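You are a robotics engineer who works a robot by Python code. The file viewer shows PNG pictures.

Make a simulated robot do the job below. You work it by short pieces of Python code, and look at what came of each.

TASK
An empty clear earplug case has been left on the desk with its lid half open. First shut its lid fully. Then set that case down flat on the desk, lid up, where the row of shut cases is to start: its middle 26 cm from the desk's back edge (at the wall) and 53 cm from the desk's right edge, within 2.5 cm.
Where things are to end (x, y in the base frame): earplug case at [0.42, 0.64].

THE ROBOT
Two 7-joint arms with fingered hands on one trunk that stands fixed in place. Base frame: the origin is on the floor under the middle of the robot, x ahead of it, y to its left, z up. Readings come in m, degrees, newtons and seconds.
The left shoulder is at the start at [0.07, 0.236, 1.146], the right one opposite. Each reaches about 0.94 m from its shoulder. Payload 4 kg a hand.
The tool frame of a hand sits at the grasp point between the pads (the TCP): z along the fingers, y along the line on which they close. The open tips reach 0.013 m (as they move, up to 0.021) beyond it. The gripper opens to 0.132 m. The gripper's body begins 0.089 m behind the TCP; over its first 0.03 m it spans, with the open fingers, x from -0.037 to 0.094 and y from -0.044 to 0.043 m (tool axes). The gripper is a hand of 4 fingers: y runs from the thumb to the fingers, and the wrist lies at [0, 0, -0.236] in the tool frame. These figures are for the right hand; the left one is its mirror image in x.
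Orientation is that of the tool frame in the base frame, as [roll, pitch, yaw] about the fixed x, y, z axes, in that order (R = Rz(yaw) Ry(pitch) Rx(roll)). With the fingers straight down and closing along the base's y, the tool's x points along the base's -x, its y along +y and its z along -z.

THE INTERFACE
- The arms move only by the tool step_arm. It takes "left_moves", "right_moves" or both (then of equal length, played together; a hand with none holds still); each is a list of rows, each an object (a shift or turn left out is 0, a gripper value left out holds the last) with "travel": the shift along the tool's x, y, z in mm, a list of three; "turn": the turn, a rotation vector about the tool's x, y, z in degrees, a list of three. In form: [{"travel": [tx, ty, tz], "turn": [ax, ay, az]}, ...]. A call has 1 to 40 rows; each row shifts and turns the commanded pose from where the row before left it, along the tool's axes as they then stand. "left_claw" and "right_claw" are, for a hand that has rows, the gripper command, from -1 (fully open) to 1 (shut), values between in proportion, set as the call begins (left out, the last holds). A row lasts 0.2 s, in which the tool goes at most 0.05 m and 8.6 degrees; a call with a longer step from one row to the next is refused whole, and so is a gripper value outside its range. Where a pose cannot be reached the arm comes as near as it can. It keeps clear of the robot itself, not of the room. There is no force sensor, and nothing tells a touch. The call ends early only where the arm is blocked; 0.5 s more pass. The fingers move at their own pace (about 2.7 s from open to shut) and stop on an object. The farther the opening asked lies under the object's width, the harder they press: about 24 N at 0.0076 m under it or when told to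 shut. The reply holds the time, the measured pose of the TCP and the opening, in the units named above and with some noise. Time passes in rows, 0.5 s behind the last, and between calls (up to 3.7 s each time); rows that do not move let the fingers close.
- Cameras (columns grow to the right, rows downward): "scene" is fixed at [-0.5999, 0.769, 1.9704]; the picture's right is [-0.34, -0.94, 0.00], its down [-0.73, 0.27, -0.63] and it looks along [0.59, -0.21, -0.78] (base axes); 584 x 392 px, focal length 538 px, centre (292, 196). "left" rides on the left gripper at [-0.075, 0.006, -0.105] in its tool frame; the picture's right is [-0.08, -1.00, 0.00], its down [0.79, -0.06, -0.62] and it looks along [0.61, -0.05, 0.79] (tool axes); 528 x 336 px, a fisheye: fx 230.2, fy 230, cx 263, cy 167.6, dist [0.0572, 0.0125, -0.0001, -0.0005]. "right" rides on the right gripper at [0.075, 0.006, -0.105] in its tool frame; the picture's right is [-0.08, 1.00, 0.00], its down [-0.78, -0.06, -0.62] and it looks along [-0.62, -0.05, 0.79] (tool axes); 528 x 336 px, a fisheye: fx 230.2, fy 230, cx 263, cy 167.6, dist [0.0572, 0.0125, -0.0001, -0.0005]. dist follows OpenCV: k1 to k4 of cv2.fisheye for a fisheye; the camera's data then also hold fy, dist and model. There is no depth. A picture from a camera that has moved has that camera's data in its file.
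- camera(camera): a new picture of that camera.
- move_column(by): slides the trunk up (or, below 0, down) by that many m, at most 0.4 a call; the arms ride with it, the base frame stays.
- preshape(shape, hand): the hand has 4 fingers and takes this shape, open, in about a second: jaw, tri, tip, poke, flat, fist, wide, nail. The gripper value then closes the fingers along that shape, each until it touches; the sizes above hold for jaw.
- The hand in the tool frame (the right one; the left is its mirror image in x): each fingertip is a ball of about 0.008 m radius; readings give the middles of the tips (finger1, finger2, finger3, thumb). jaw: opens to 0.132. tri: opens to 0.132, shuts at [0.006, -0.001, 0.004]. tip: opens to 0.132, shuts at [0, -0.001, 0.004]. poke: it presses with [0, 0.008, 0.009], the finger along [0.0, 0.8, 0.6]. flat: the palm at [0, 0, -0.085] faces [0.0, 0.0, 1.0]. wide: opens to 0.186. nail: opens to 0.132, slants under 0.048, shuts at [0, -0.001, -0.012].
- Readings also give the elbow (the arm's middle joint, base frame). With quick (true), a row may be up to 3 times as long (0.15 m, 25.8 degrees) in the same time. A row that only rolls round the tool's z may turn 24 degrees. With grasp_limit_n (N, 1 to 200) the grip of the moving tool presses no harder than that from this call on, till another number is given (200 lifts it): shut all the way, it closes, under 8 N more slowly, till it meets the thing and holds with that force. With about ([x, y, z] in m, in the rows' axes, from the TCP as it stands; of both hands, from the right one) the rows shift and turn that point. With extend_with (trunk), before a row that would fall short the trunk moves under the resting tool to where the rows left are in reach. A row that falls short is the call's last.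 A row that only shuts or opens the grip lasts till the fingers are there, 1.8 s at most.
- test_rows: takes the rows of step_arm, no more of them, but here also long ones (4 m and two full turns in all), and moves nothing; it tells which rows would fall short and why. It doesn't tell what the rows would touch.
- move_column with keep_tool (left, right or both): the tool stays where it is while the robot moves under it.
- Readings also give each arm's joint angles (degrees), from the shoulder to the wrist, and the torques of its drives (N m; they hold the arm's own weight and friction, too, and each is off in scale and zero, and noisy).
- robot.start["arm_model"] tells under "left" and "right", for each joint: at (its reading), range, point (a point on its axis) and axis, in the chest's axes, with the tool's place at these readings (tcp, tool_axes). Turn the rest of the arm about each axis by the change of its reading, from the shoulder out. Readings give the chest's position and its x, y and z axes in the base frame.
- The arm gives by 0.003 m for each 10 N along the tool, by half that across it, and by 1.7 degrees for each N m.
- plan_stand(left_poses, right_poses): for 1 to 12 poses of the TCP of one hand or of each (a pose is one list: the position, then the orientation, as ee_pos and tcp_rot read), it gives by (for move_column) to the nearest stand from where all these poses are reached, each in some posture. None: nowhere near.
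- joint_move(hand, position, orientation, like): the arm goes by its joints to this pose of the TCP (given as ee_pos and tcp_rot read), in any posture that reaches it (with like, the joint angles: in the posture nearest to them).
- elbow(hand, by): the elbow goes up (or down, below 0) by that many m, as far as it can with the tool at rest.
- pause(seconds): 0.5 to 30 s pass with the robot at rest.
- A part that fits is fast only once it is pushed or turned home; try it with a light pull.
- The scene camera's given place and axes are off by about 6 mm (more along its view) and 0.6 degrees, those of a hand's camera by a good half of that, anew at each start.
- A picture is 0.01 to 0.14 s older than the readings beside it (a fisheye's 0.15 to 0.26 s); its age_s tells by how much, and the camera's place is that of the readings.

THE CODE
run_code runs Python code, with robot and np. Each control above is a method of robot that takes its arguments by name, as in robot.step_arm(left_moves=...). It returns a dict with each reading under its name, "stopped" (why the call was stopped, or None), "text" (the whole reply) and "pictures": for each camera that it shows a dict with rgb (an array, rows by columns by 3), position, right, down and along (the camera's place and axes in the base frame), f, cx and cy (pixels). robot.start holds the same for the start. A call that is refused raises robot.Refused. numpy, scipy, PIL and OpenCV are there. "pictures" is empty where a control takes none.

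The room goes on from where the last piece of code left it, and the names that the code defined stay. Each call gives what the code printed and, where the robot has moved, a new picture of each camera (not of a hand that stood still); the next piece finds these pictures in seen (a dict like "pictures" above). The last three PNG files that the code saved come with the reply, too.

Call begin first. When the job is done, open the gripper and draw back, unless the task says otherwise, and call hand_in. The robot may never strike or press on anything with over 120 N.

Request:
begin()

```text
The code runs in /workdir/runs/start0.
time: 0.0
left_ee_pos: [0.346, 0.4418, 0.9883]
left_tcp_rot: [-179.8, -0.1, -180.0]
left_gripper_width: 0.1319
left_shape: jaw
left_fingertips: [[-0.0225, 0.0734, 0.0043], [0.0, 0.0739, 0.0053], [0.0228, 0.0736, 0.0054], [-0.0012, -0.076, 0.0045]]
left_joint angles: [9.3, 134.9, -9.9, 129.5, -60.0, 34.1, -139.0]
left_joint torques: [6.08, 12.18, 6.14, -4.72, 0.01, -0.08, -0.01]
left_elbow: [0.0637, 0.4862, 1.3899]
right_ee_pos: [0.5474, 0.081, 1.0313]
right_tcp_rot: [-179.9, -0.1, -180.0]
right_gripper_width: 0.132
right_shape: jaw
right_fingertips: [[0.0228, 0.0738, 0.0045], [0.0004, 0.0739, 0.0055], [-0.0231, 0.0735, 0.005], [0.0003, -0.0749, 0.0045]]
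right_joint angles: [129.2, -10.4, -117.6, 66.8, -74.2, 48.7, 74.5]
right_joint torques: [24.59, 7.46, 6.6, -4.19, 0.16, 0.11, -0.1]
right_elbow: [0.3399, -0.145, 1.3495]
trunk travel left (down, up): [-0.625, 0.315]
chest position: [0.0026, 0.0031, 1.145]
chest axes: [[1.0, 0.0, -0.0027], [0.0, 1.0, -0.002], [0.0027, 0.002, 1.0]]
at 0 s; pictures: scene, right, left
```

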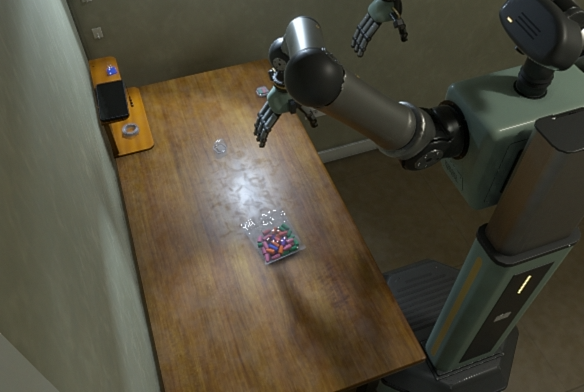

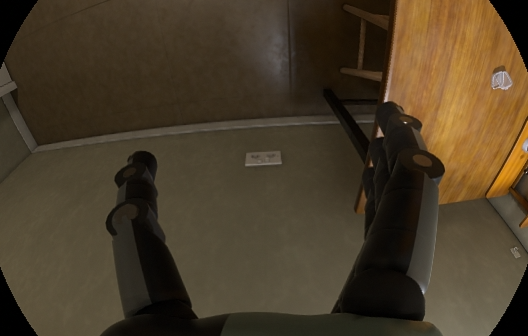

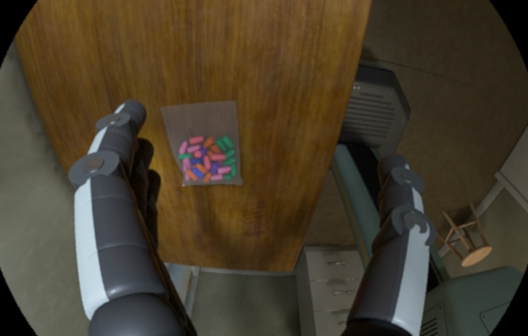

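```python
from PIL import Image
import cv2, json
S=robot.start
print(S.keys())
for k,p in S['pictures'].items():
    print(k,{a:b for a,b in p.items() if a!='rgb'})
    Image.fromarray(p['rgb']).resize((p['rgb'].shape[1]*3,p['rgb'].shape[0]*3),Image.BICUBIC).save(f'{k}0.png')
print(S['arm_model'])
```

```text
dict_keys(['stopped', 'text', 'time', 'left_ee_pos', 'left_tcp_rot', 'left_gripper_width', 'left_shape', 'left_fingertips', 'left_joint angles', 'left_joint torques', 'left_elbow', 'right_ee_pos', 'right_tcp_rot', 'right_gripper_width', 'right_shape', 'right_fingertips', 'right_joint angles', 'right_joint torques', 'right_elbow', 'trunk travel left (down, up)', 'chest position', 'chest axes', 'pictures', 'arm_model'])
scene {'position': array([-0.5999,  0.769 ,  1.9704]), 'right': array([-0.3437, -0.9391,  0.    ]), 'down': array([-0.733 ,  0.2683, -0.6251]), 'along': array([ 0.587 , -0.2149, -0.7805]), 'f': 538.5, 'cx': 292.0, 'cy': 196.0, 'age_s': 0.118}
right {'position': array([0.4733, 0.0848, 1.1365]), 'right': array([ 0.078 ,  0.9969, -0.0026]), 'down': array([ 0.786 , -0.0599,  0.6154]), 'along': array([ 0.6133, -0.05  , -0.7882]), 'f': 230.2, 'cx': 263.0, 'cy': 167.6, 'fy': 230.0, 'dist': array([ 0.0572,  0.0125, -0.0001, -0.0005]), 'model': 'fisheye', 'age_s': 0.178}
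left {'position': array([0.4207, 0.4472, 1.0935]), 'right': array([ 7.920e-02, -9.969e-01, -2.000e-04]), 'down': array([-0.7836, -0.0624,  0.6181]), 'along': array([-0.6161, -0.0488, -0.7861]), 'f': 230.2, 'cx': 263.0, 'cy': 167.6, 'fy': 230.0, 'dist': array([ 0.0572,  0.0125, -0.0001, -0.0005]), 'model': 'fisheye', 'age_s': 0.184}
{'left': {'at': [9.27, 134.9, -9.94, 129.46, -59.98, 34.08, -138.99], 'range': [[-66.0, 170.0], [-23.0, 147.0], [-147.0, 147.0], [2.0, 144.0], [-84.0, 84.0], [-115.0, 115.0], [-172.0, 172.0]], 'point': [[0.0669, 0.1599, 0.0008], [0.0669, 0.2332, 0.0009], [0.0548, 0.3068, 0.0737], [0.0578, 0.4826, 0.2446], [0.3099, 0.4026, 0.1469], [0.3391, 0.436, 0.0822], [0.3393, 0.4362, 0.0272]], 'axis': [[0.0, -1.0, -0.002], [0.9865, -0.0003, 0.1638], [0.1156, -0.707, -0.6977], [-0.0561, 0.6967, -0.7152], [-0.541, -0.6233, -0.5647], [-0.7546, 0.6561, -0.0013], [-0.0044, -0.0031, 1.0]], 'slides': [False, False, False, False, False, False, False], 'tcp': [0.3401, 0.4367, -0.1542], 'tool_axes': [[-1.0, -0.0001, -0.0044], [-0.0001, 1.0, 0.0031], [0.0044, 0.0031, -1.0]]}, 'right': {'at': [129.18, -10.45, -117.59, 66.76, -74.2, 48.73, 74.46], 'range': [[-66.0, 170.0], [-23.0, 147.0], [-147.0, 147.0], [2.0, 144.0], [-84.0, 84.0], [-115.0, 115.0], [-172.0, 172.0]], 'point': [[0.0669, -0.1646, 0.0001], [0.0669, -0.2379, 0.0], [0.1461, -0.2191, 0.065], [0.3364, -0.1479, 0.2023], [0.4839, 0.091, 0.1769], [0.541, 0.0753, 0.1253], [0.5412, 0.0755, 0.0703]], 'axis': [[0.0, -1.0, -0.002], [0.6339, 0.0016, -0.7734], [0.7606, 0.18, 0.6238], [-0.6268, 0.4542, 0.6331], [0.6321, -0.1788, 0.754], [0.2678, 0.9635, 0.004], [0.0045, 0.0029, -1.0]], 'slides': [False, False, False, False, False, False, False], 'tcp': [0.542, 0.076, -0.111], 'tool_axes': [[-1.0, -0.0002, -0.0045], [-0.0002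, 1.0, 0.0029], [0.0045, 0.0029, -1.0]]}}
at 0 s; pictures: scene0.png, right0.png, left0.png
```

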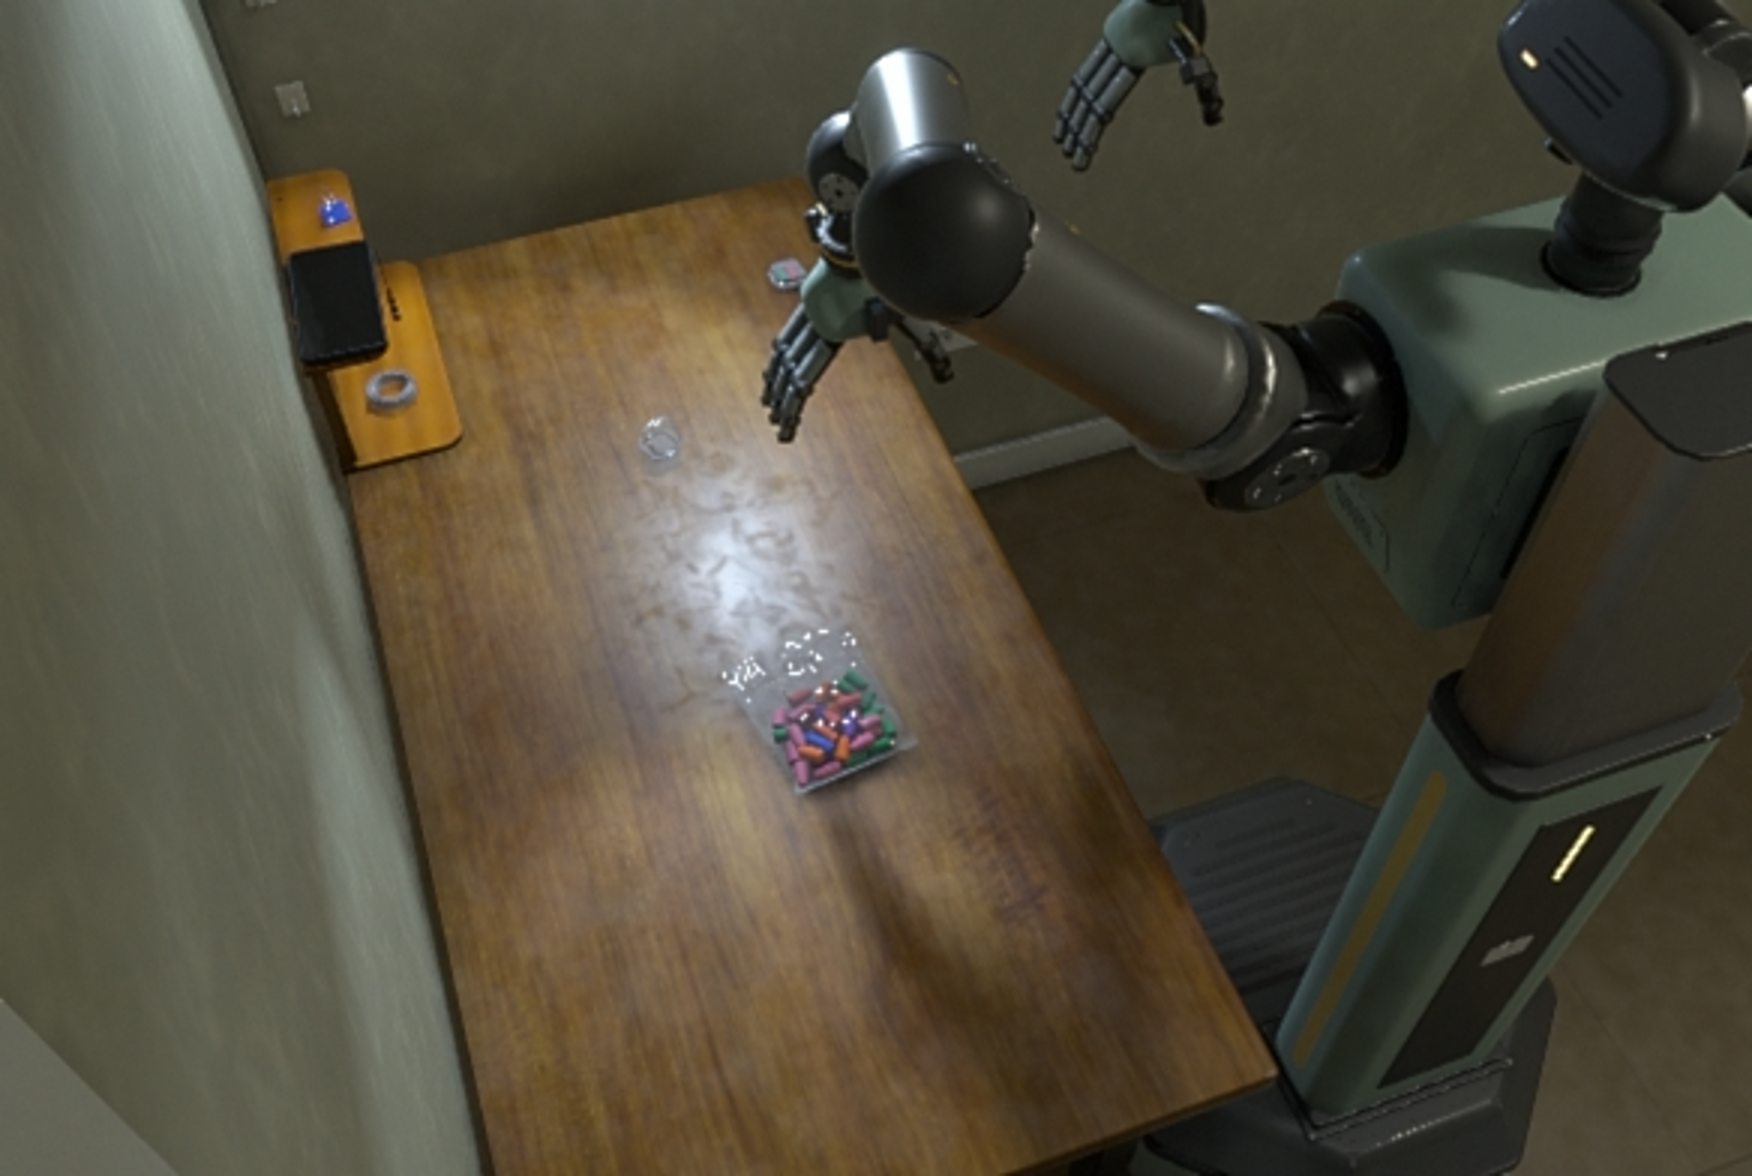

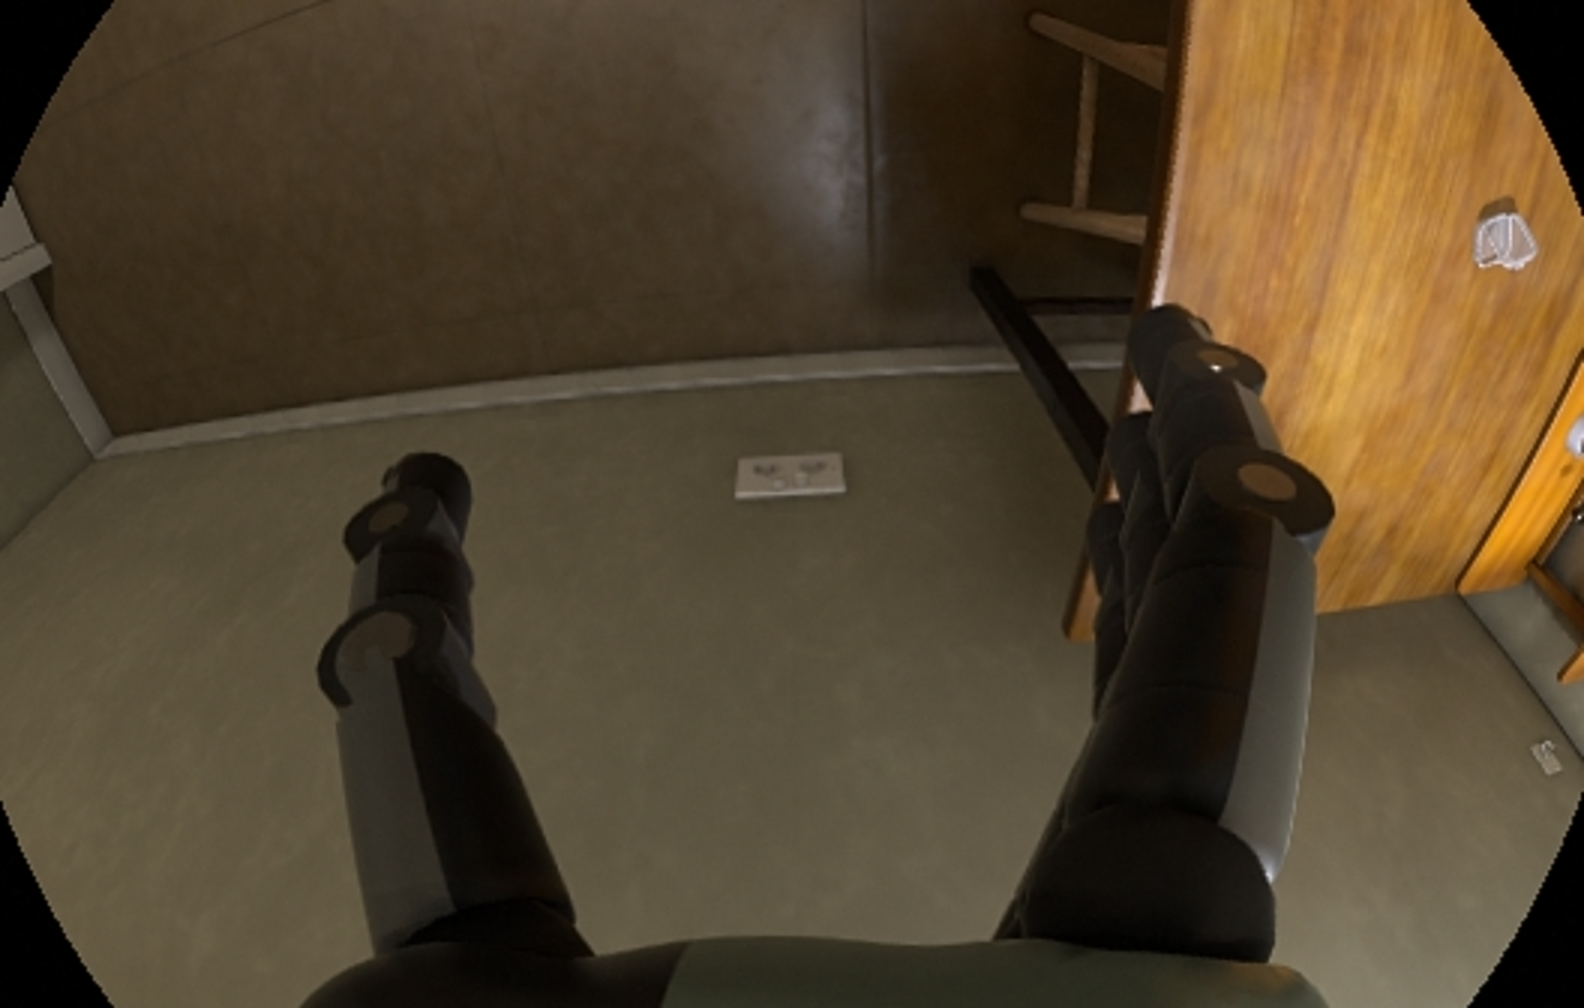

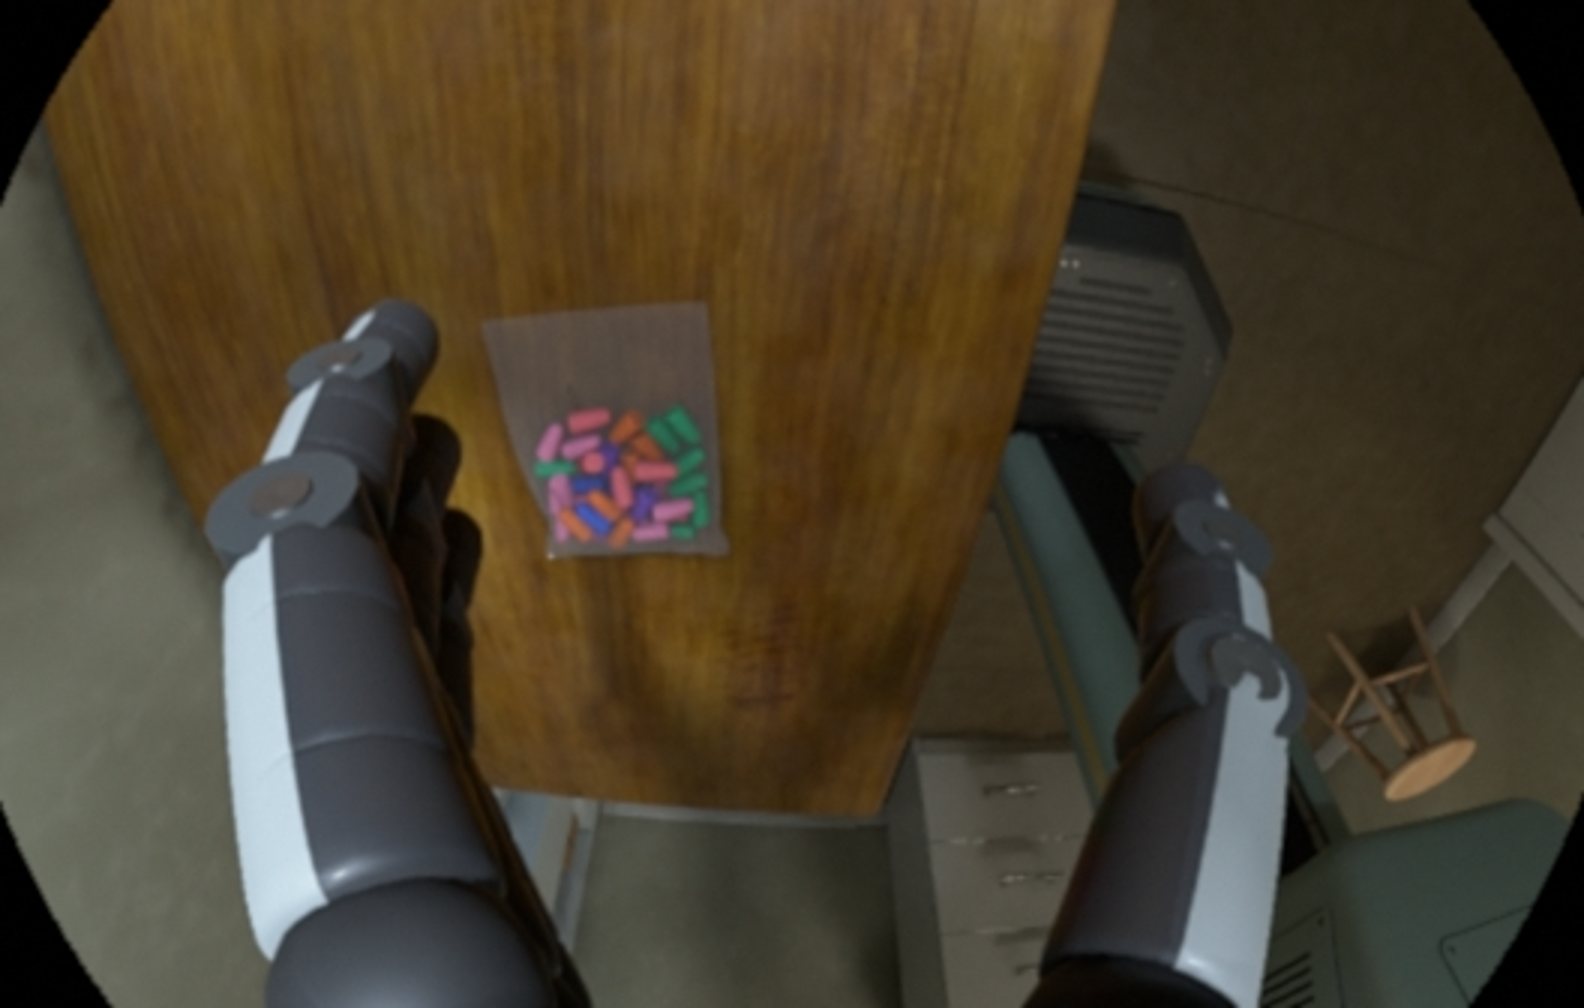

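```python
from scipy.spatial.transform import Rotation as Rot
from scipy.optimize import least_squares
np.set_printoptions(precision=4,suppress=True)
def ray(p,u,v):
    if p.get('model')=='fisheye':
        x=(u-p['cx'])/p['f']; y=(v-p['cy'])/p['fy']
        td=np.hypot(x,y); th=td; k=p['dist']
        for _ in range(30):
            th-= (th*(1+k[0]*th**2+k[1]*th**4+k[2]*th**6+k[3]*th**8)-td)/(1+3*k[0]*th**2+5*k[1]*th**4+7*k[2]*th**6+9*k[3]*th**8)
        s=np.sin(th)/max(td,1e-9)
        d=np.array([x*s,y*s,np.cos(th)])
    else:
        d=np.array([(u-p['cx'])/p['f'],(v-p['cy'])/p['f'],1.])
    w=d[0]*np.array(p['right'])+d[1]*np.array(p['down'])+d[2]*np.array(p['along'])
    return np.array(p['position']),w/np.linalg.norm(w)
def proj(p,X):
    X=np.atleast_2d(X)-np.array(p['position'])
    x=X@np.array(p['right']);y=X@np.array(p['down']);z=X@np.array(p['along'])
    if p.get('model')=='fisheye':
        r=np.hypot(x,y);th=np.arctan2(r,z);k=p['dist']
        td=th*(1+k[0]*th**2+k[1]*th**4+k[2]*th**6+k[3]*th**8)
        return np.c_[p['cx']+p['f']*td*x/np.maximum(r,1e-9),p['cy']+p['fy']*td*y/np.maximum(r,1e-9)]
    return np.c_[p['cx']+p['f']*x/z,p['cy']+p['f']*y/z]
def onz(p,u,v,z):
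    o,d=ray(p,u,v);return o+d*(z-o[2])/d[2]
def tri(obs):
    A=np.zeros((3,3));b=np.zeros(3)
    rs=[ray(*o) for o in obs]
    for o,d in rs:
        M=np.eye(3)-np.outer(d,d);A+=M;b+=M@o
    X=np.linalg.solve(A,b)
    return X,[round(float(np.linalg.norm(np.cross(X-o,d))),4) for o,d in rs]
P0=S['pictures']
print('case',tri([(P0['scene'],220,146.5),(P0['right'],502,80)]))
print('bag corner',tri([(P0['scene'],914/3,744/3),(P0['left'],728/3,552/3)]))
print('bag corner',tri([(P0['scene'],797/3,793/3),(P0['left'],548/3,556/3)]))
print('desk corner',tri([(P0['scene'],1277/3,1072/3),(P0['left'],880/3,815/3)]))
print('desk corner',tri([(P0['scene'],806/3,177/3),(P0['right'],1070/3,640/3)]))
def crop(p,u,v,r,name,sc=8,rv=None):
    rv=rv or r
    im=Image.fromarray(p['rgb']).crop((int(u-r),int(v-rv),int(u+r),int(v+rv))).resize((2*r*sc,2*rv*sc),Image.BICUBIC);im.save(name)
crop(P0['scene'],220,146,30,'a.png',12);crop(P0['right'],500,80,28,'b.png',12)
```

```text
case (array([0.5644, 0.5796, 0.7688]), [0.0003, 0.0003])
bag corner (array([0.1253, 0.465 , 0.7699]), [0.0026, 0.0026])
bag corner (array([0.112 , 0.581 , 0.7721]), [0.0001, 0.0001])
desk corner (array([-0.2464,  0.3036,  0.7602]), [0.0053, 0.0053])
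desk corner (array([0.9395, 0.2956, 0.7575]), [0.0005, 0.0005])
at 0 s; pictures: a.png, b.png
```

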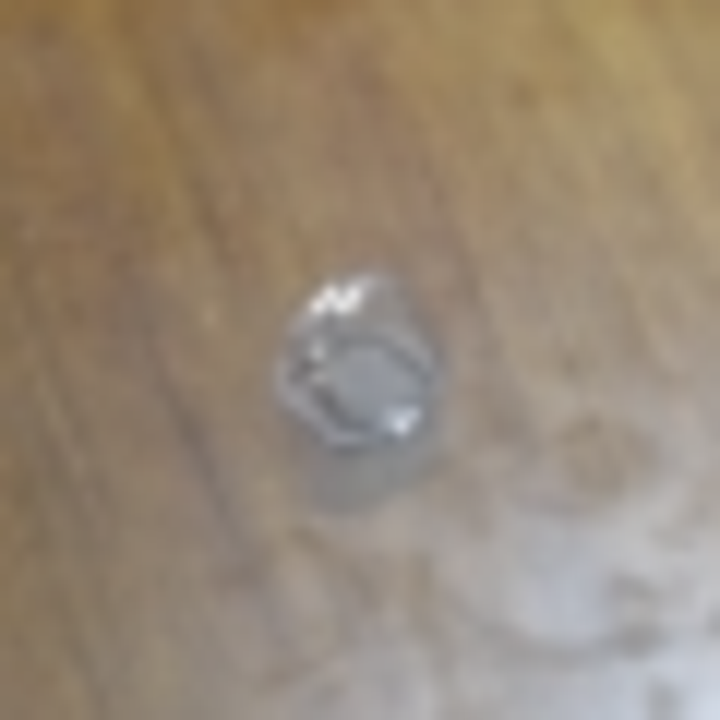

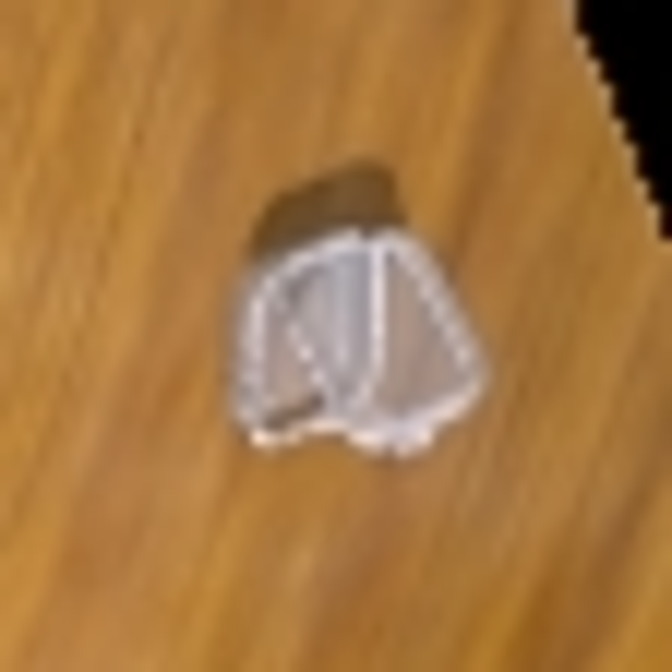

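```python
last=dict(S)
def Rm(rpy): return Rot.from_euler('xyz',rpy,degrees=True)
def pose(h,r=None):
    r=r or last
    return np.array(r[h+'_ee_pos']),Rm(r[h+'_tcp_rot'])
cmd={h:pose(h) for h in('left','right')}
def mkrows(p0,R0,p1,R1,step=0.03,astep=7,n=None):
    d=np.array(p1)-p0; rv=(R0.inv()*R1).as_rotvec()
    n=n or max(1,int(np.ceil(max(np.linalg.norm(d)/step,np.degrees(np.linalg.norm(rv))/astep))))
    rows=[];R=R0
    for i in range(n):
        rows.append({'travel':[float(x) for x in R.inv().apply(d/n)*1000],'turn':[float(x) for x in np.degrees(rv/n)]})
        R=R*Rot.from_rotvec(rv/n)
    return rows
def show(r,h):
    print('t',r['time'],h,r[h+'_ee_pos'],r[h+'_tcp_rot'],'w',r[h+'_gripper_width'],'stopped',r['stopped'])
def go(h,p=None,R=None,step=0.03,astep=7,claw=None,wait=0,quiet=False,**kw):
    global last
    p0,R0=cmd[h]
    p=p0 if p is None else np.array(p,float); R=R0 if R is None else R
    rows=mkrows(p0,R0,p,R,step,astep)+[{'travel':[0,0,0],'turn':[0,0,0]}]*wait
    while rows:
        a={h+'_moves':rows[:40]};rows=rows[40:]
        if claw is not None:a[h+'_claw']=claw
        r=robot.step_arm(**a,**kw);last=r
        if r['stopped']:
            print(r['text']);cmd[h]=pose(h);return r
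    cmd[h]=(p,R)
    if not quiet: show(r,h)
    return r
def test(h,p,R):
    p0,R0=cmd[h]
    r=robot.test_rows(**{h+'_moves':mkrows(p0,R0,p,R,0.045,8)[:40]});print(r['text'])
DOWN=Rm([180,0,180])
test('left',[0.56,0.58,0.90],DOWN)
r=go('left',[0.56,0.58,0.90],DOWN)
print(r['text']); print(r['pictures'].keys())
```

```text
every row is in reach
left fingertips at the last pose, as now bent (base frame): [[0.582, 0.652, 0.896], [0.559, 0.652, 0.896], [0.536, 0.652, 0.896], [0.559, 0.502, 0.897]]
t 3.0 left [0.5584, 0.578, 0.9024] [-179.9, 0.1, 180.0] w 0.1319 stopped None
time: 3.0
left_ee_pos: [0.5584, 0.578, 0.9024]
left_tcp_rot: [-179.9, 0.1, 180.0]
left_gripper_width: 0.1319
left_shape: jaw
left_fingertips: [[-0.0225, 0.0734, 0.0043], [0.0, 0.0739, 0.0053], [0.0228, 0.0736, 0.0054], [-0.0012, -0.076, 0.0045]]
left_joint angles: [-45.2, 139.1, 3.7, 72.0, -46.0, 45.5, -155.7]
left_joint torques: [17.22, 10.44, 4.21, -6.36, 0.0, 0.03, -0.06]
left_elbow: [0.2806, 0.4603, 1.3095]
right_ee_pos: [0.5473, 0.0811, 1.0316]
right_tcp_rot: [-179.9, -0.1, -180.0]
right_gripper_width: 0.132
right_shape: jaw
right_fingertips: [[0.0228, 0.0738, 0.0045], [0.0004, 0.0739, 0.0055], [-0.0231, 0.0735, 0.005], [0.0003, -0.0749, 0.0045]]
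right_joint angles: [129.3, -10.4, -117.5, 66.9, -74.3, 48.8, 74.5]
right_joint torques: [24.69, 8.23, 6.86, -4.7, 0.11, 0.06, -0.09]
right_elbow: [0.3367, -0.1456, 1.3488]
left joints allow a turn about the tool's z of: [30.0, -350.0]
trunk travel left (down, up): [-0.625, 0.315]
chest position: [0.0053, 0.0029, 1.1454]
chest axes: [[1.0, 0.0, -0.0036], [0.0, 1.0, -0.0022], [0.0036, 0.0022, 1.0]]
dict_keys([])
at 3 s; pictures: scene, left
```

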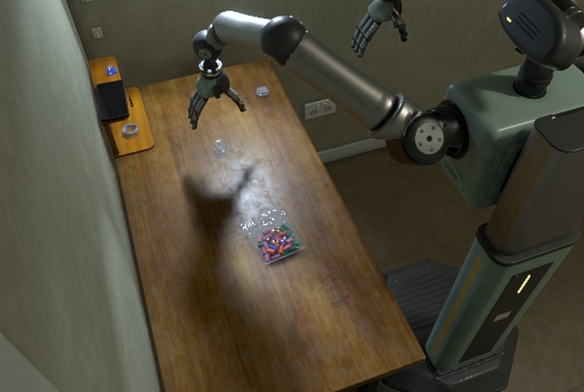

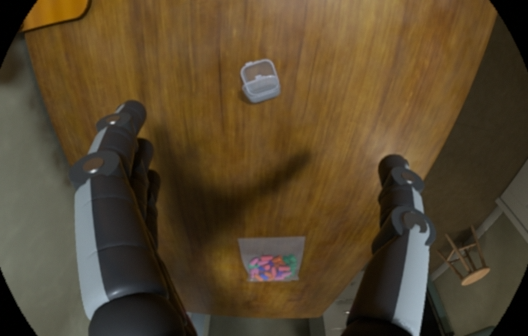

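```python
V=[seen['left']]
crop(seen['left'],260,80,36,'a.png',10)
r=go('left',[0.55,0.58,0.82],DOWN)
p=robot.camera(camera='left')['pictures']['left'];V.append(p)
u,v=proj(p,[0.564,0.58,0.775])[0];print(u,v)
crop(p,u,v,50,'b.png',8)
```

```text
t 4.1 left [0.5498, 0.5796, 0.8194] [-179.9, 0.0, 180.0] w 0.1319 stopped None
264.5845844990134 101.42558666113662
at 4 s; pictures: scene, left, a.png, b.png
```

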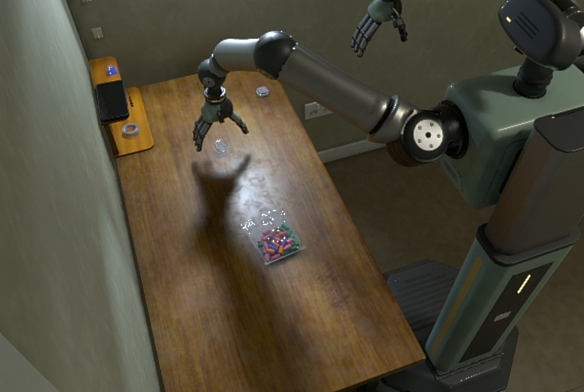

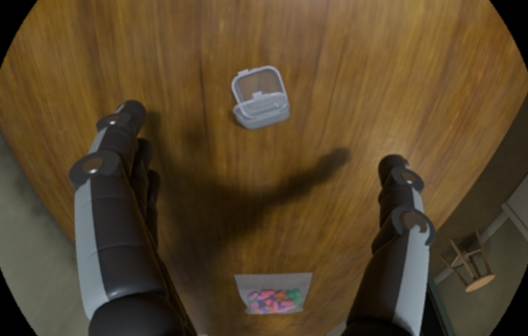

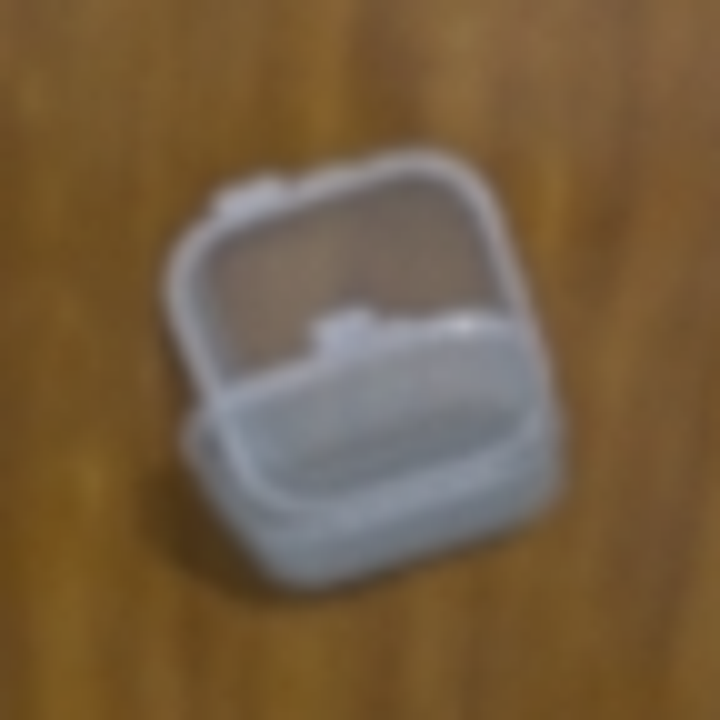

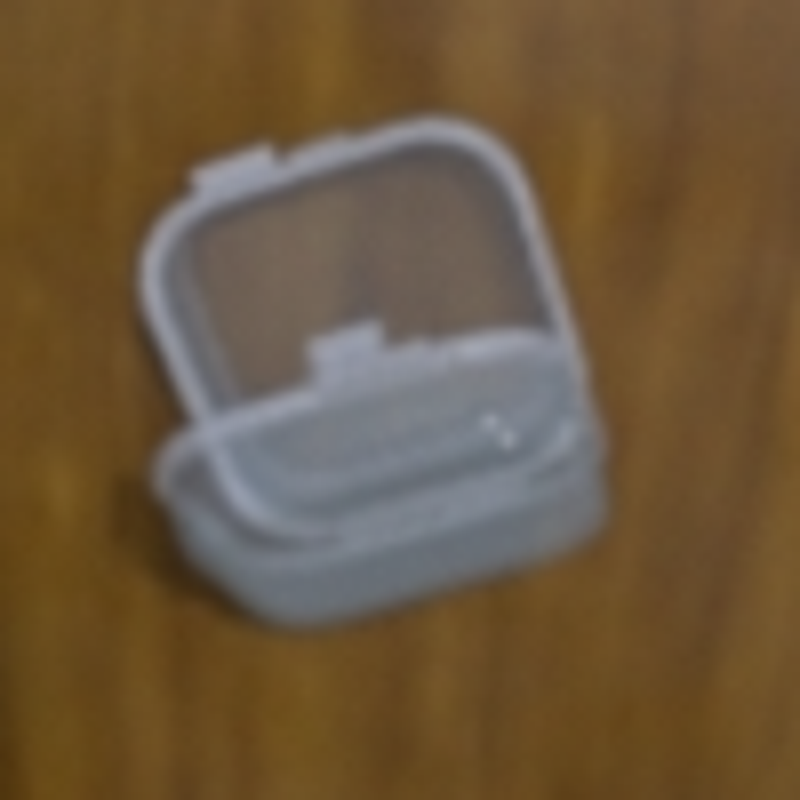

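```python
def Rz(a): return Rot.from_euler('z',a,degrees=True)
C=np.array([0.564,0.58,0.772])
def snap(h='left',name=None,c=None,r=50,sc=8):
    p=robot.camera(camera=h)['pictures'][h]
    if name:
        u,v=proj(p,C if c is None else c)[0];u=int(u);v=int(v);print(name,'origin',u-r,v-r,'scale',sc);crop(p,u,v,r,name,sc)
    return p
print('b origin',int(u-50),int(v-50))
go('left',[0.564,0.60,0.83],Rz(75)*DOWN,wait=1)
V.append(snap(name='a.png'))
go('left',[0.575,0.65,0.83],Rz(75)*DOWN,wait=1)
V.append(snap(name='b.png'))
print(last['left_joint angles'])
```

```text
b origin 214 51
t 6.8 left [0.5625, 0.6, 0.83] [-179.7, 0.0, -104.9] w 0.1319 stopped None
a.png origin 216 86 scale 8
t 7.9 left [0.5748, 0.6491, 0.83] [179.9, 0.1, -105.1] w 0.1319 stopped None
b.png origin 215 131 scale 8
[-66.5, 137.0, 9.8, 48.8, -42.9, 51.2, -88.5]
at 8 s; pictures: scene, left, a.png, b.png
```

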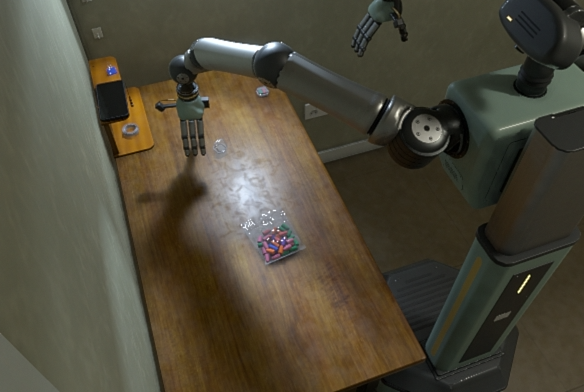

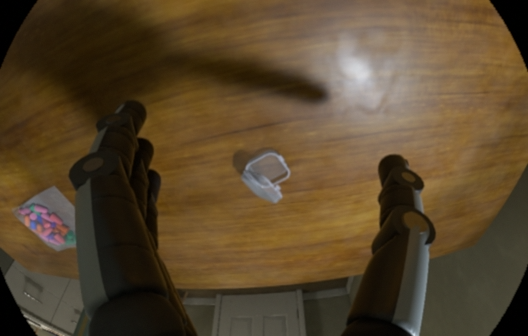

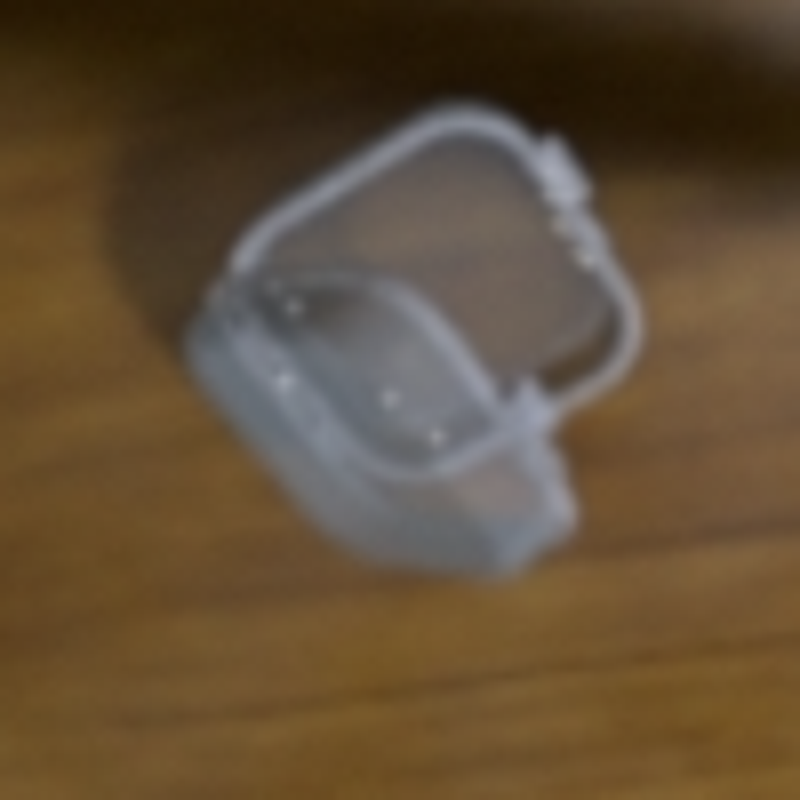

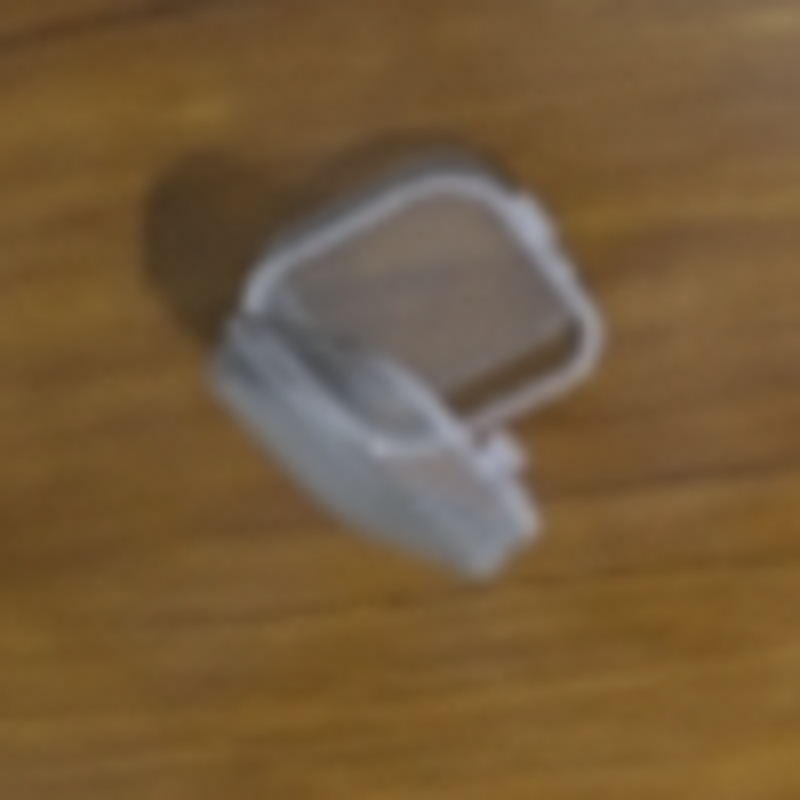

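```python
def px(o,x,y,sc=8): return (o[0]+x/sc-0.5,o[1]+y/sc-0.5)
O=[(224,44),(214,51),(216,86),(215,131)];SC=[10,8,8,8]
def T(pts): return tri([(V[i],*px(O[i],*q,SC[i])) for i,q in pts.items()])
print('tray tab',T({0:(250,197),1:(235,172),2:(563,170),3:(530,220)}))
print('lid tab',T({0:(345,330),1:(347,345),2:(530,400),3:(503,452)}))
print('hinge',T({1:(435,505),2:(285,385)}))
go('left',[0.55,0.62,0.83],Rz(110)*DOWN,wait=1)
V.append(snap(name='a.png'))
go('left',[0.535,0.66,0.80],Rz(110)*DOWN,wait=1)
V.append(snap(name='b.png'))
print(last['left_joint angles'])
```

```text
tray tab (array([0.5809, 0.5973, 0.7627]), [0.0023, 0.0009, 0.0027, 0.0003])
lid tab (array([0.5745, 0.5864, 0.789 ]), [0.0024, 0.0008, 0.0026, 0.0006])
hinge (array([0.5491, 0.5767, 0.7593]), [0.0014, 0.0014])
t 9.2 left [0.5495, 0.619, 0.8299] [179.9, 0.1, -70.0] w 0.1319 stopped None
a.png origin 209 107 scale 8
t 10.2 left [0.5345, 0.6589, 0.8006] [179.9, 0.1, -70.1] w 0.1319 stopped None
b.png origin 206 166 scale 8
[-65.5, 128.8, 17.6, 54.8, -50.5, 40.8, -61.4]
at 10 s; pictures: scene, left, a.png, b.png
```

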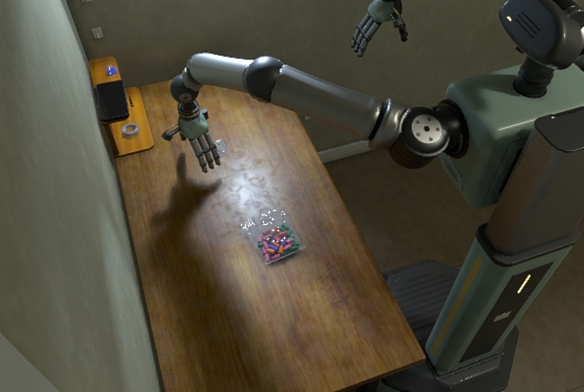

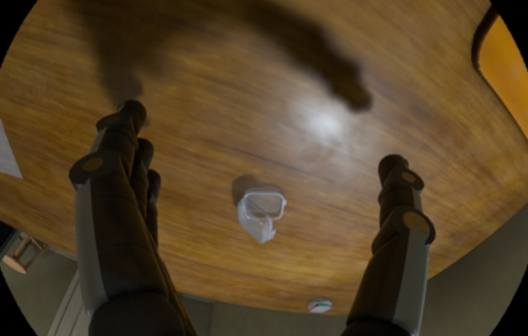

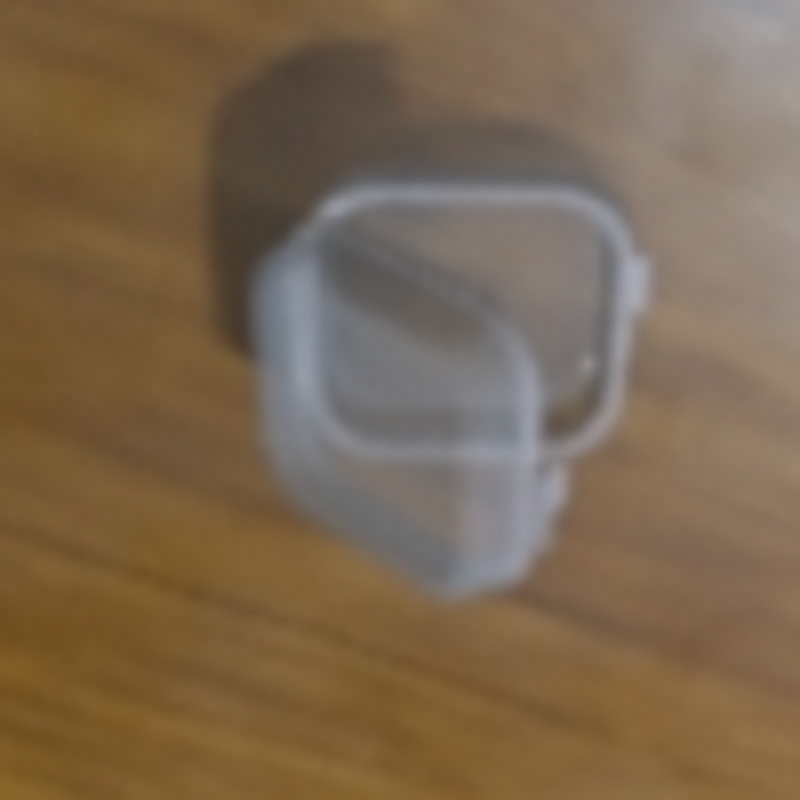

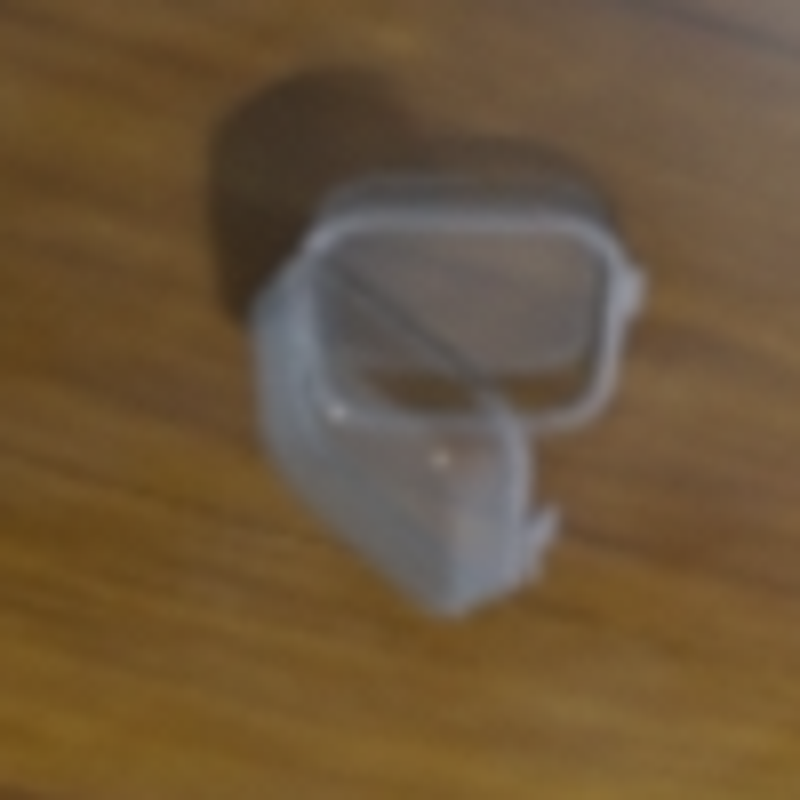

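```python
O+= [(209,107),(206,166)];SC+=[8,8]
def ortho(p,z,x0,x1,y0,y1,res=0.0007):
    xs=np.arange(x1,x0,-res);ys=np.arange(y1,y0,-res)
    Y,X=np.meshgrid(ys,xs)
    uv=proj(p,np.c_[X.ravel(),Y.ravel(),np.full(X.size,z)]).astype(np.float32)
    return cv2.remap(p['rgb'],uv[:,0].reshape(X.shape),uv[:,1].reshape(X.shape),cv2.INTER_CUBIC),X,Y
ims=[ortho(p,0.752,0.42,0.72,0.44,0.74)[0] for p in V]
Image.fromarray(np.vstack([np.hstack(ims[:3]),np.hstack(ims[3:6])])).save('a.png')
print('tray tab',T({0:(250,197),1:(235,172),2:(563,170),3:(530,220),4:(638,283),5:(630,290)}))
print('lid tab',T({0:(345,330),1:(347,345),2:(530,400),3:(503,452),4:(553,490),5:(542,535)}))
```

```text
tray tab (array([0.5815, 0.5981, 0.7629]), [0.0031, 0.0019, 0.0019, 0.0006, 0.0021, 0.0014])
lid tab (array([0.5752, 0.5872, 0.7901]), [0.003, 0.0016, 0.002, 0.0001, 0.0016, 0.0011])
at 10 s; pictures: a.png
```

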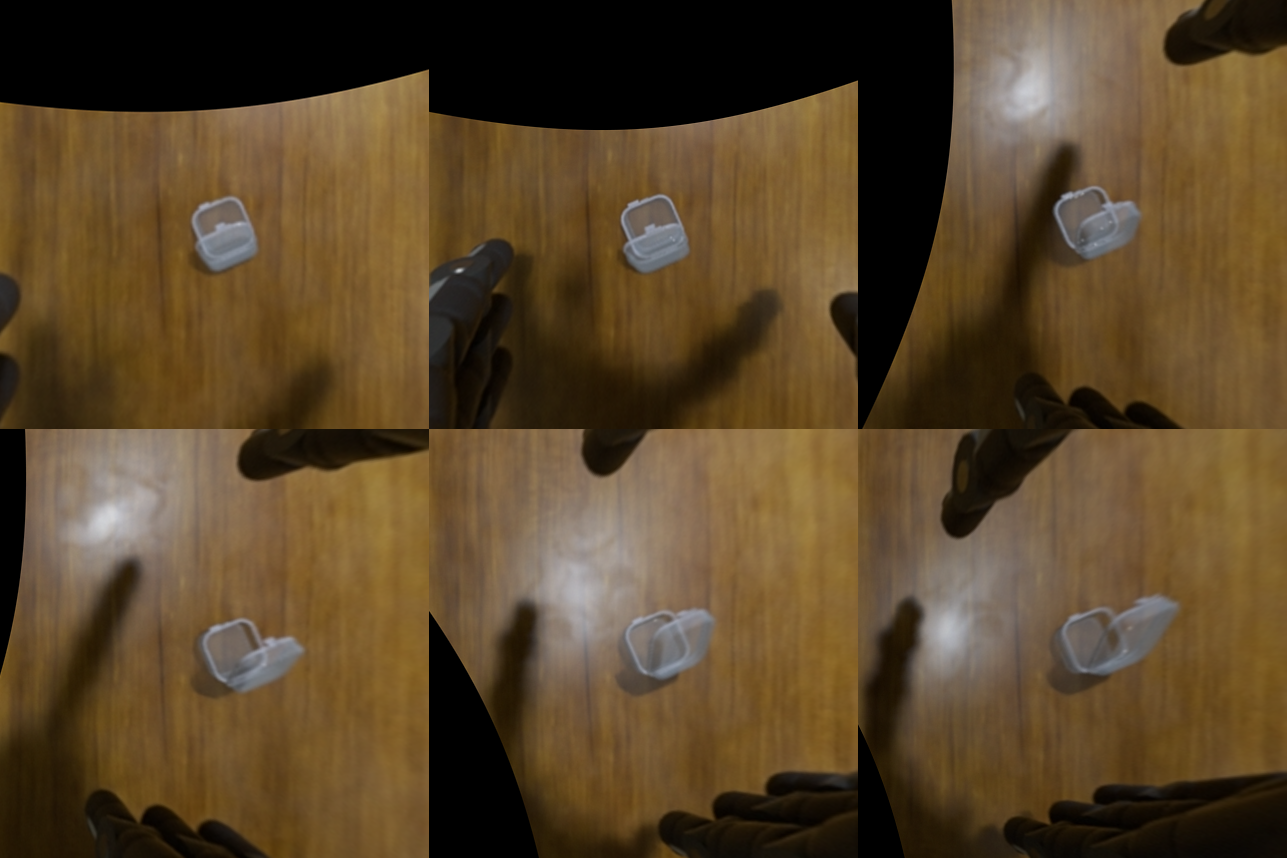

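```python
Z0=0.752;res=0.0007
def hp(im):
    g=np.log(im[...,:2].astype(np.float32).sum(2)+10)
    return cv2.GaussianBlur(g,(0,0),1.2)-cv2.GaussianBlur(g,(0,0),6)
ors=[ortho(p,Z0,0.36,0.76,0.38,0.80,res) for p in V]
H=[hp(o[0]) for o in ors];X,Y=ors[0][1:]
def valid(i):
    im=ors[i][0].astype(int);m=(im[...,0]>70)&(im[...,0]-im[...,2]>35)
    m&=np.hypot(X-0.566,Y-0.575)>0.04
    return cv2.erode(m.astype(np.uint8),np.ones((57,57),np.uint8))>0
M=[valid(i) for i in range(len(V))]
matches=[];w=24;s=14
for i in range(len(V)):
  for j in range(i+1,len(V)):
    n=0
    for a in range(45,X.shape[0]-45,25):
      for b in range(45,X.shape[1]-45,25):
        if not(M[i][a,b] and M[j][a,b]):continue
        c=cv2.matchTemplate(H[j][a-w-s:a+w+s+1,b-w-s:b+w+s+1],H[i][a-w:a+w+1,b-w:b+w+1],cv2.TM_CCOEFF_NORMED)
        ia,ib=np.unravel_index(c.argmax(),c.shape)
        if c.max()<0.7 or min(ia,ib)<1 or max(ia,ib)>2*s-1:continue
        da=0.5*(c[ia-1,ib]-c[ia+1,ib])/(c[ia-1,ib]-2*c[ia,ib]+c[ia+1,ib]);db=0.5*(c[ia,ib-1]-c[ia,ib+1])/(c[ia,ib-1]-2*c[ia,ib]+c[ia,ib+1])
        A=np.array([X[a,b],Y[a,b],Z0]);B=A-np.array([ia+da-s,ib+db-s,0])*res
        matches.append((i,j,proj(V[i],A)[0],proj(V[j],B)[0]));n+=1
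    print(i,j,n,end=' | ')
def corr(p,x,e=None):
    Rc=np.array([p['right'],p['down'],p['along']]).T
    q=dict(p);q['position']=np.array(p['position'])+Rc@x[:3]
    Rn=Rc@Rot.from_rotvec(x[3:6]).as_matrix()
    if e is not None:
        q['position']=q['position']+e[:3];Rn=Rot.from_rotvec(e[3:]).as_matrix()@Rn
    q['right'],q['down'],q['along']=Rn.T
    return q
def camdir(p,uv):
    q=dict(p);q.update(right=[1,0,0],down=[0,1,0],along=[0,0,1]);return ray(q,*uv)[1]
I=np.array([m[0] for m in matches]);J=np.array([m[1] for m in matches])
DI=np.array([camdir(V[m[0]],m[2]) for m in matches]);DJ=np.array([camdir(V[m[1]],m[3]) for m in matches])
def resid(x):
    cams=[corr(p,x,x[7+6*k:13+6*k]) for k,p in enumerate(V)]
    Ps=np.array([c['position'] for c in cams]);Rs=np.array([np.array([c['right'],c['down'],c['along']]).T for c in cams])
    def hit(K,D):
        d=np.einsum('nij,nj->ni',Rs[K],D);o=Ps[K];return (o+d*((x[6]-o[:,2])/d[:,2])[:,None])[:,:2]
    r=((hit(I,DI)-hit(J,DJ))/[0.001,0.0005]).ravel()
    e=x[7:].reshape(-1,6)/([0.0005]*3+[0.002]*3)
    return np.r_[r,x[:3]/0.003,x[3:6]/0.006,e.ravel()]
x0=np.zeros(7+6*len(V));x0[6]=Z0
sol=least_squares(resid,x0,loss='soft_l1',x_scale=0.001)
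print();print(sol.x[:7],np.degrees(sol.x[3:6]),np.median(np.abs(sol.fun)));print(sol.x[7:].reshape(-1,6))
print('sd',np.sqrt(np.diag(np.linalg.inv(sol.jac.T@sol.jac)))[:7])
XL=sol.x[:6]
```

```text
0 1 68 | 0 2 78 | 0 3 92 | 0 4 66 | 0 5 61 | 1 2 38 | 1 3 41 | 1 4 36 | 1 5 32 | 2 3 98 | 2 4 68 | 2 5 62 | 3 4 83 | 3 5 79 | 4 5 119 | 
[-0.0023  0.0017  0.0013  0.0013 -0.0018 -0.0003  0.7589] [ 0.0738 -0.1053 -0.0191] 0.1171549026052765
[[ 0.0007 -0.0002 -0.0001 -0.001  -0.0025 -0.0011]
 [-0.0002  0.0002  0.0004  0.0004  0.001   0.0006]
 [-0.001  -0.0001 -0.0003 -0.0005  0.0003  0.    ]
 [-0.     -0.0001  0.0001  0.0004 -0.0021  0.001 ]
 [ 0.0011  0.0005 -0.0007 -0.0004  0.0007 -0.0126]
 [-0.0002 -0.0001  0.0004 -0.001   0.0008  0.0017]]
sd [0.0007 0.0022 0.0028 0.0012 0.0037 0.0046 0.0037]
at 10 s; pictures: none, as the robot has not moved
```

```python
def Rax(ax,a): return Rot.from_rotvec(np.radians(a)*np.array(ax,float)/np.linalg.norm(ax))
go('left',[0.535,0.66,0.85],Rz(110)*DOWN)
poses=[([0.55,0.64,0.83],Rz(110)*DOWN*Rax([0,1,0],25)),
       ([0.55,0.62,0.85],Rz(110)*DOWN*Rax([0,1,0],-20)),
       ([0.54,0.58,0.85],Rz(200)*DOWN),
       ([0.49,0.56,0.82],Rz(200)*DOWN*Rax([0,1,0],20)),
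       ([0.57,0.55,0.85],Rz(290)*DOWN)]
for p_,R_ in poses:
    print(R_.apply([0,0,1]),R_.apply([-0.075,0.006,-0.105])+p_)
print(robot.plan_stand(left_poses=[list(p_)+list(R_.as_euler('xyz',degrees=True)) for p_,R_ in poses]))
test('left',*poses[0])
```

```text
t 11.1 left [0.5352, 0.6594, 0.8512] [180.0, 0.1, -70.1] w 0.1319 stopped None
[ 0.1445 -0.3971 -0.9063] [0.5059 0.7435 0.8935]
[-0.117   0.3214 -0.9397] [0.5325 0.6504 0.9743]
[ 0. -0. -1.] [0.4716 0.5487 0.955 ]
[ 0.3214  0.117  -0.9397] [0.3921 0.518  0.893 ]
[ 0.  0. -1.] [0.6013 0.4816 0.955 ]
{'stopped': None, 'text': 'by: -0.1', 'by': -0.1, 'pictures': {}}
every row is in reach
left fingertips at the last pose, as now bent (base frame): [[0.473, 0.631, 0.817], [0.48, 0.612, 0.826], [0.487, 0.592, 0.836], [0.621, 0.663, 0.827]]
at 11 s; pictures: scene, left
```

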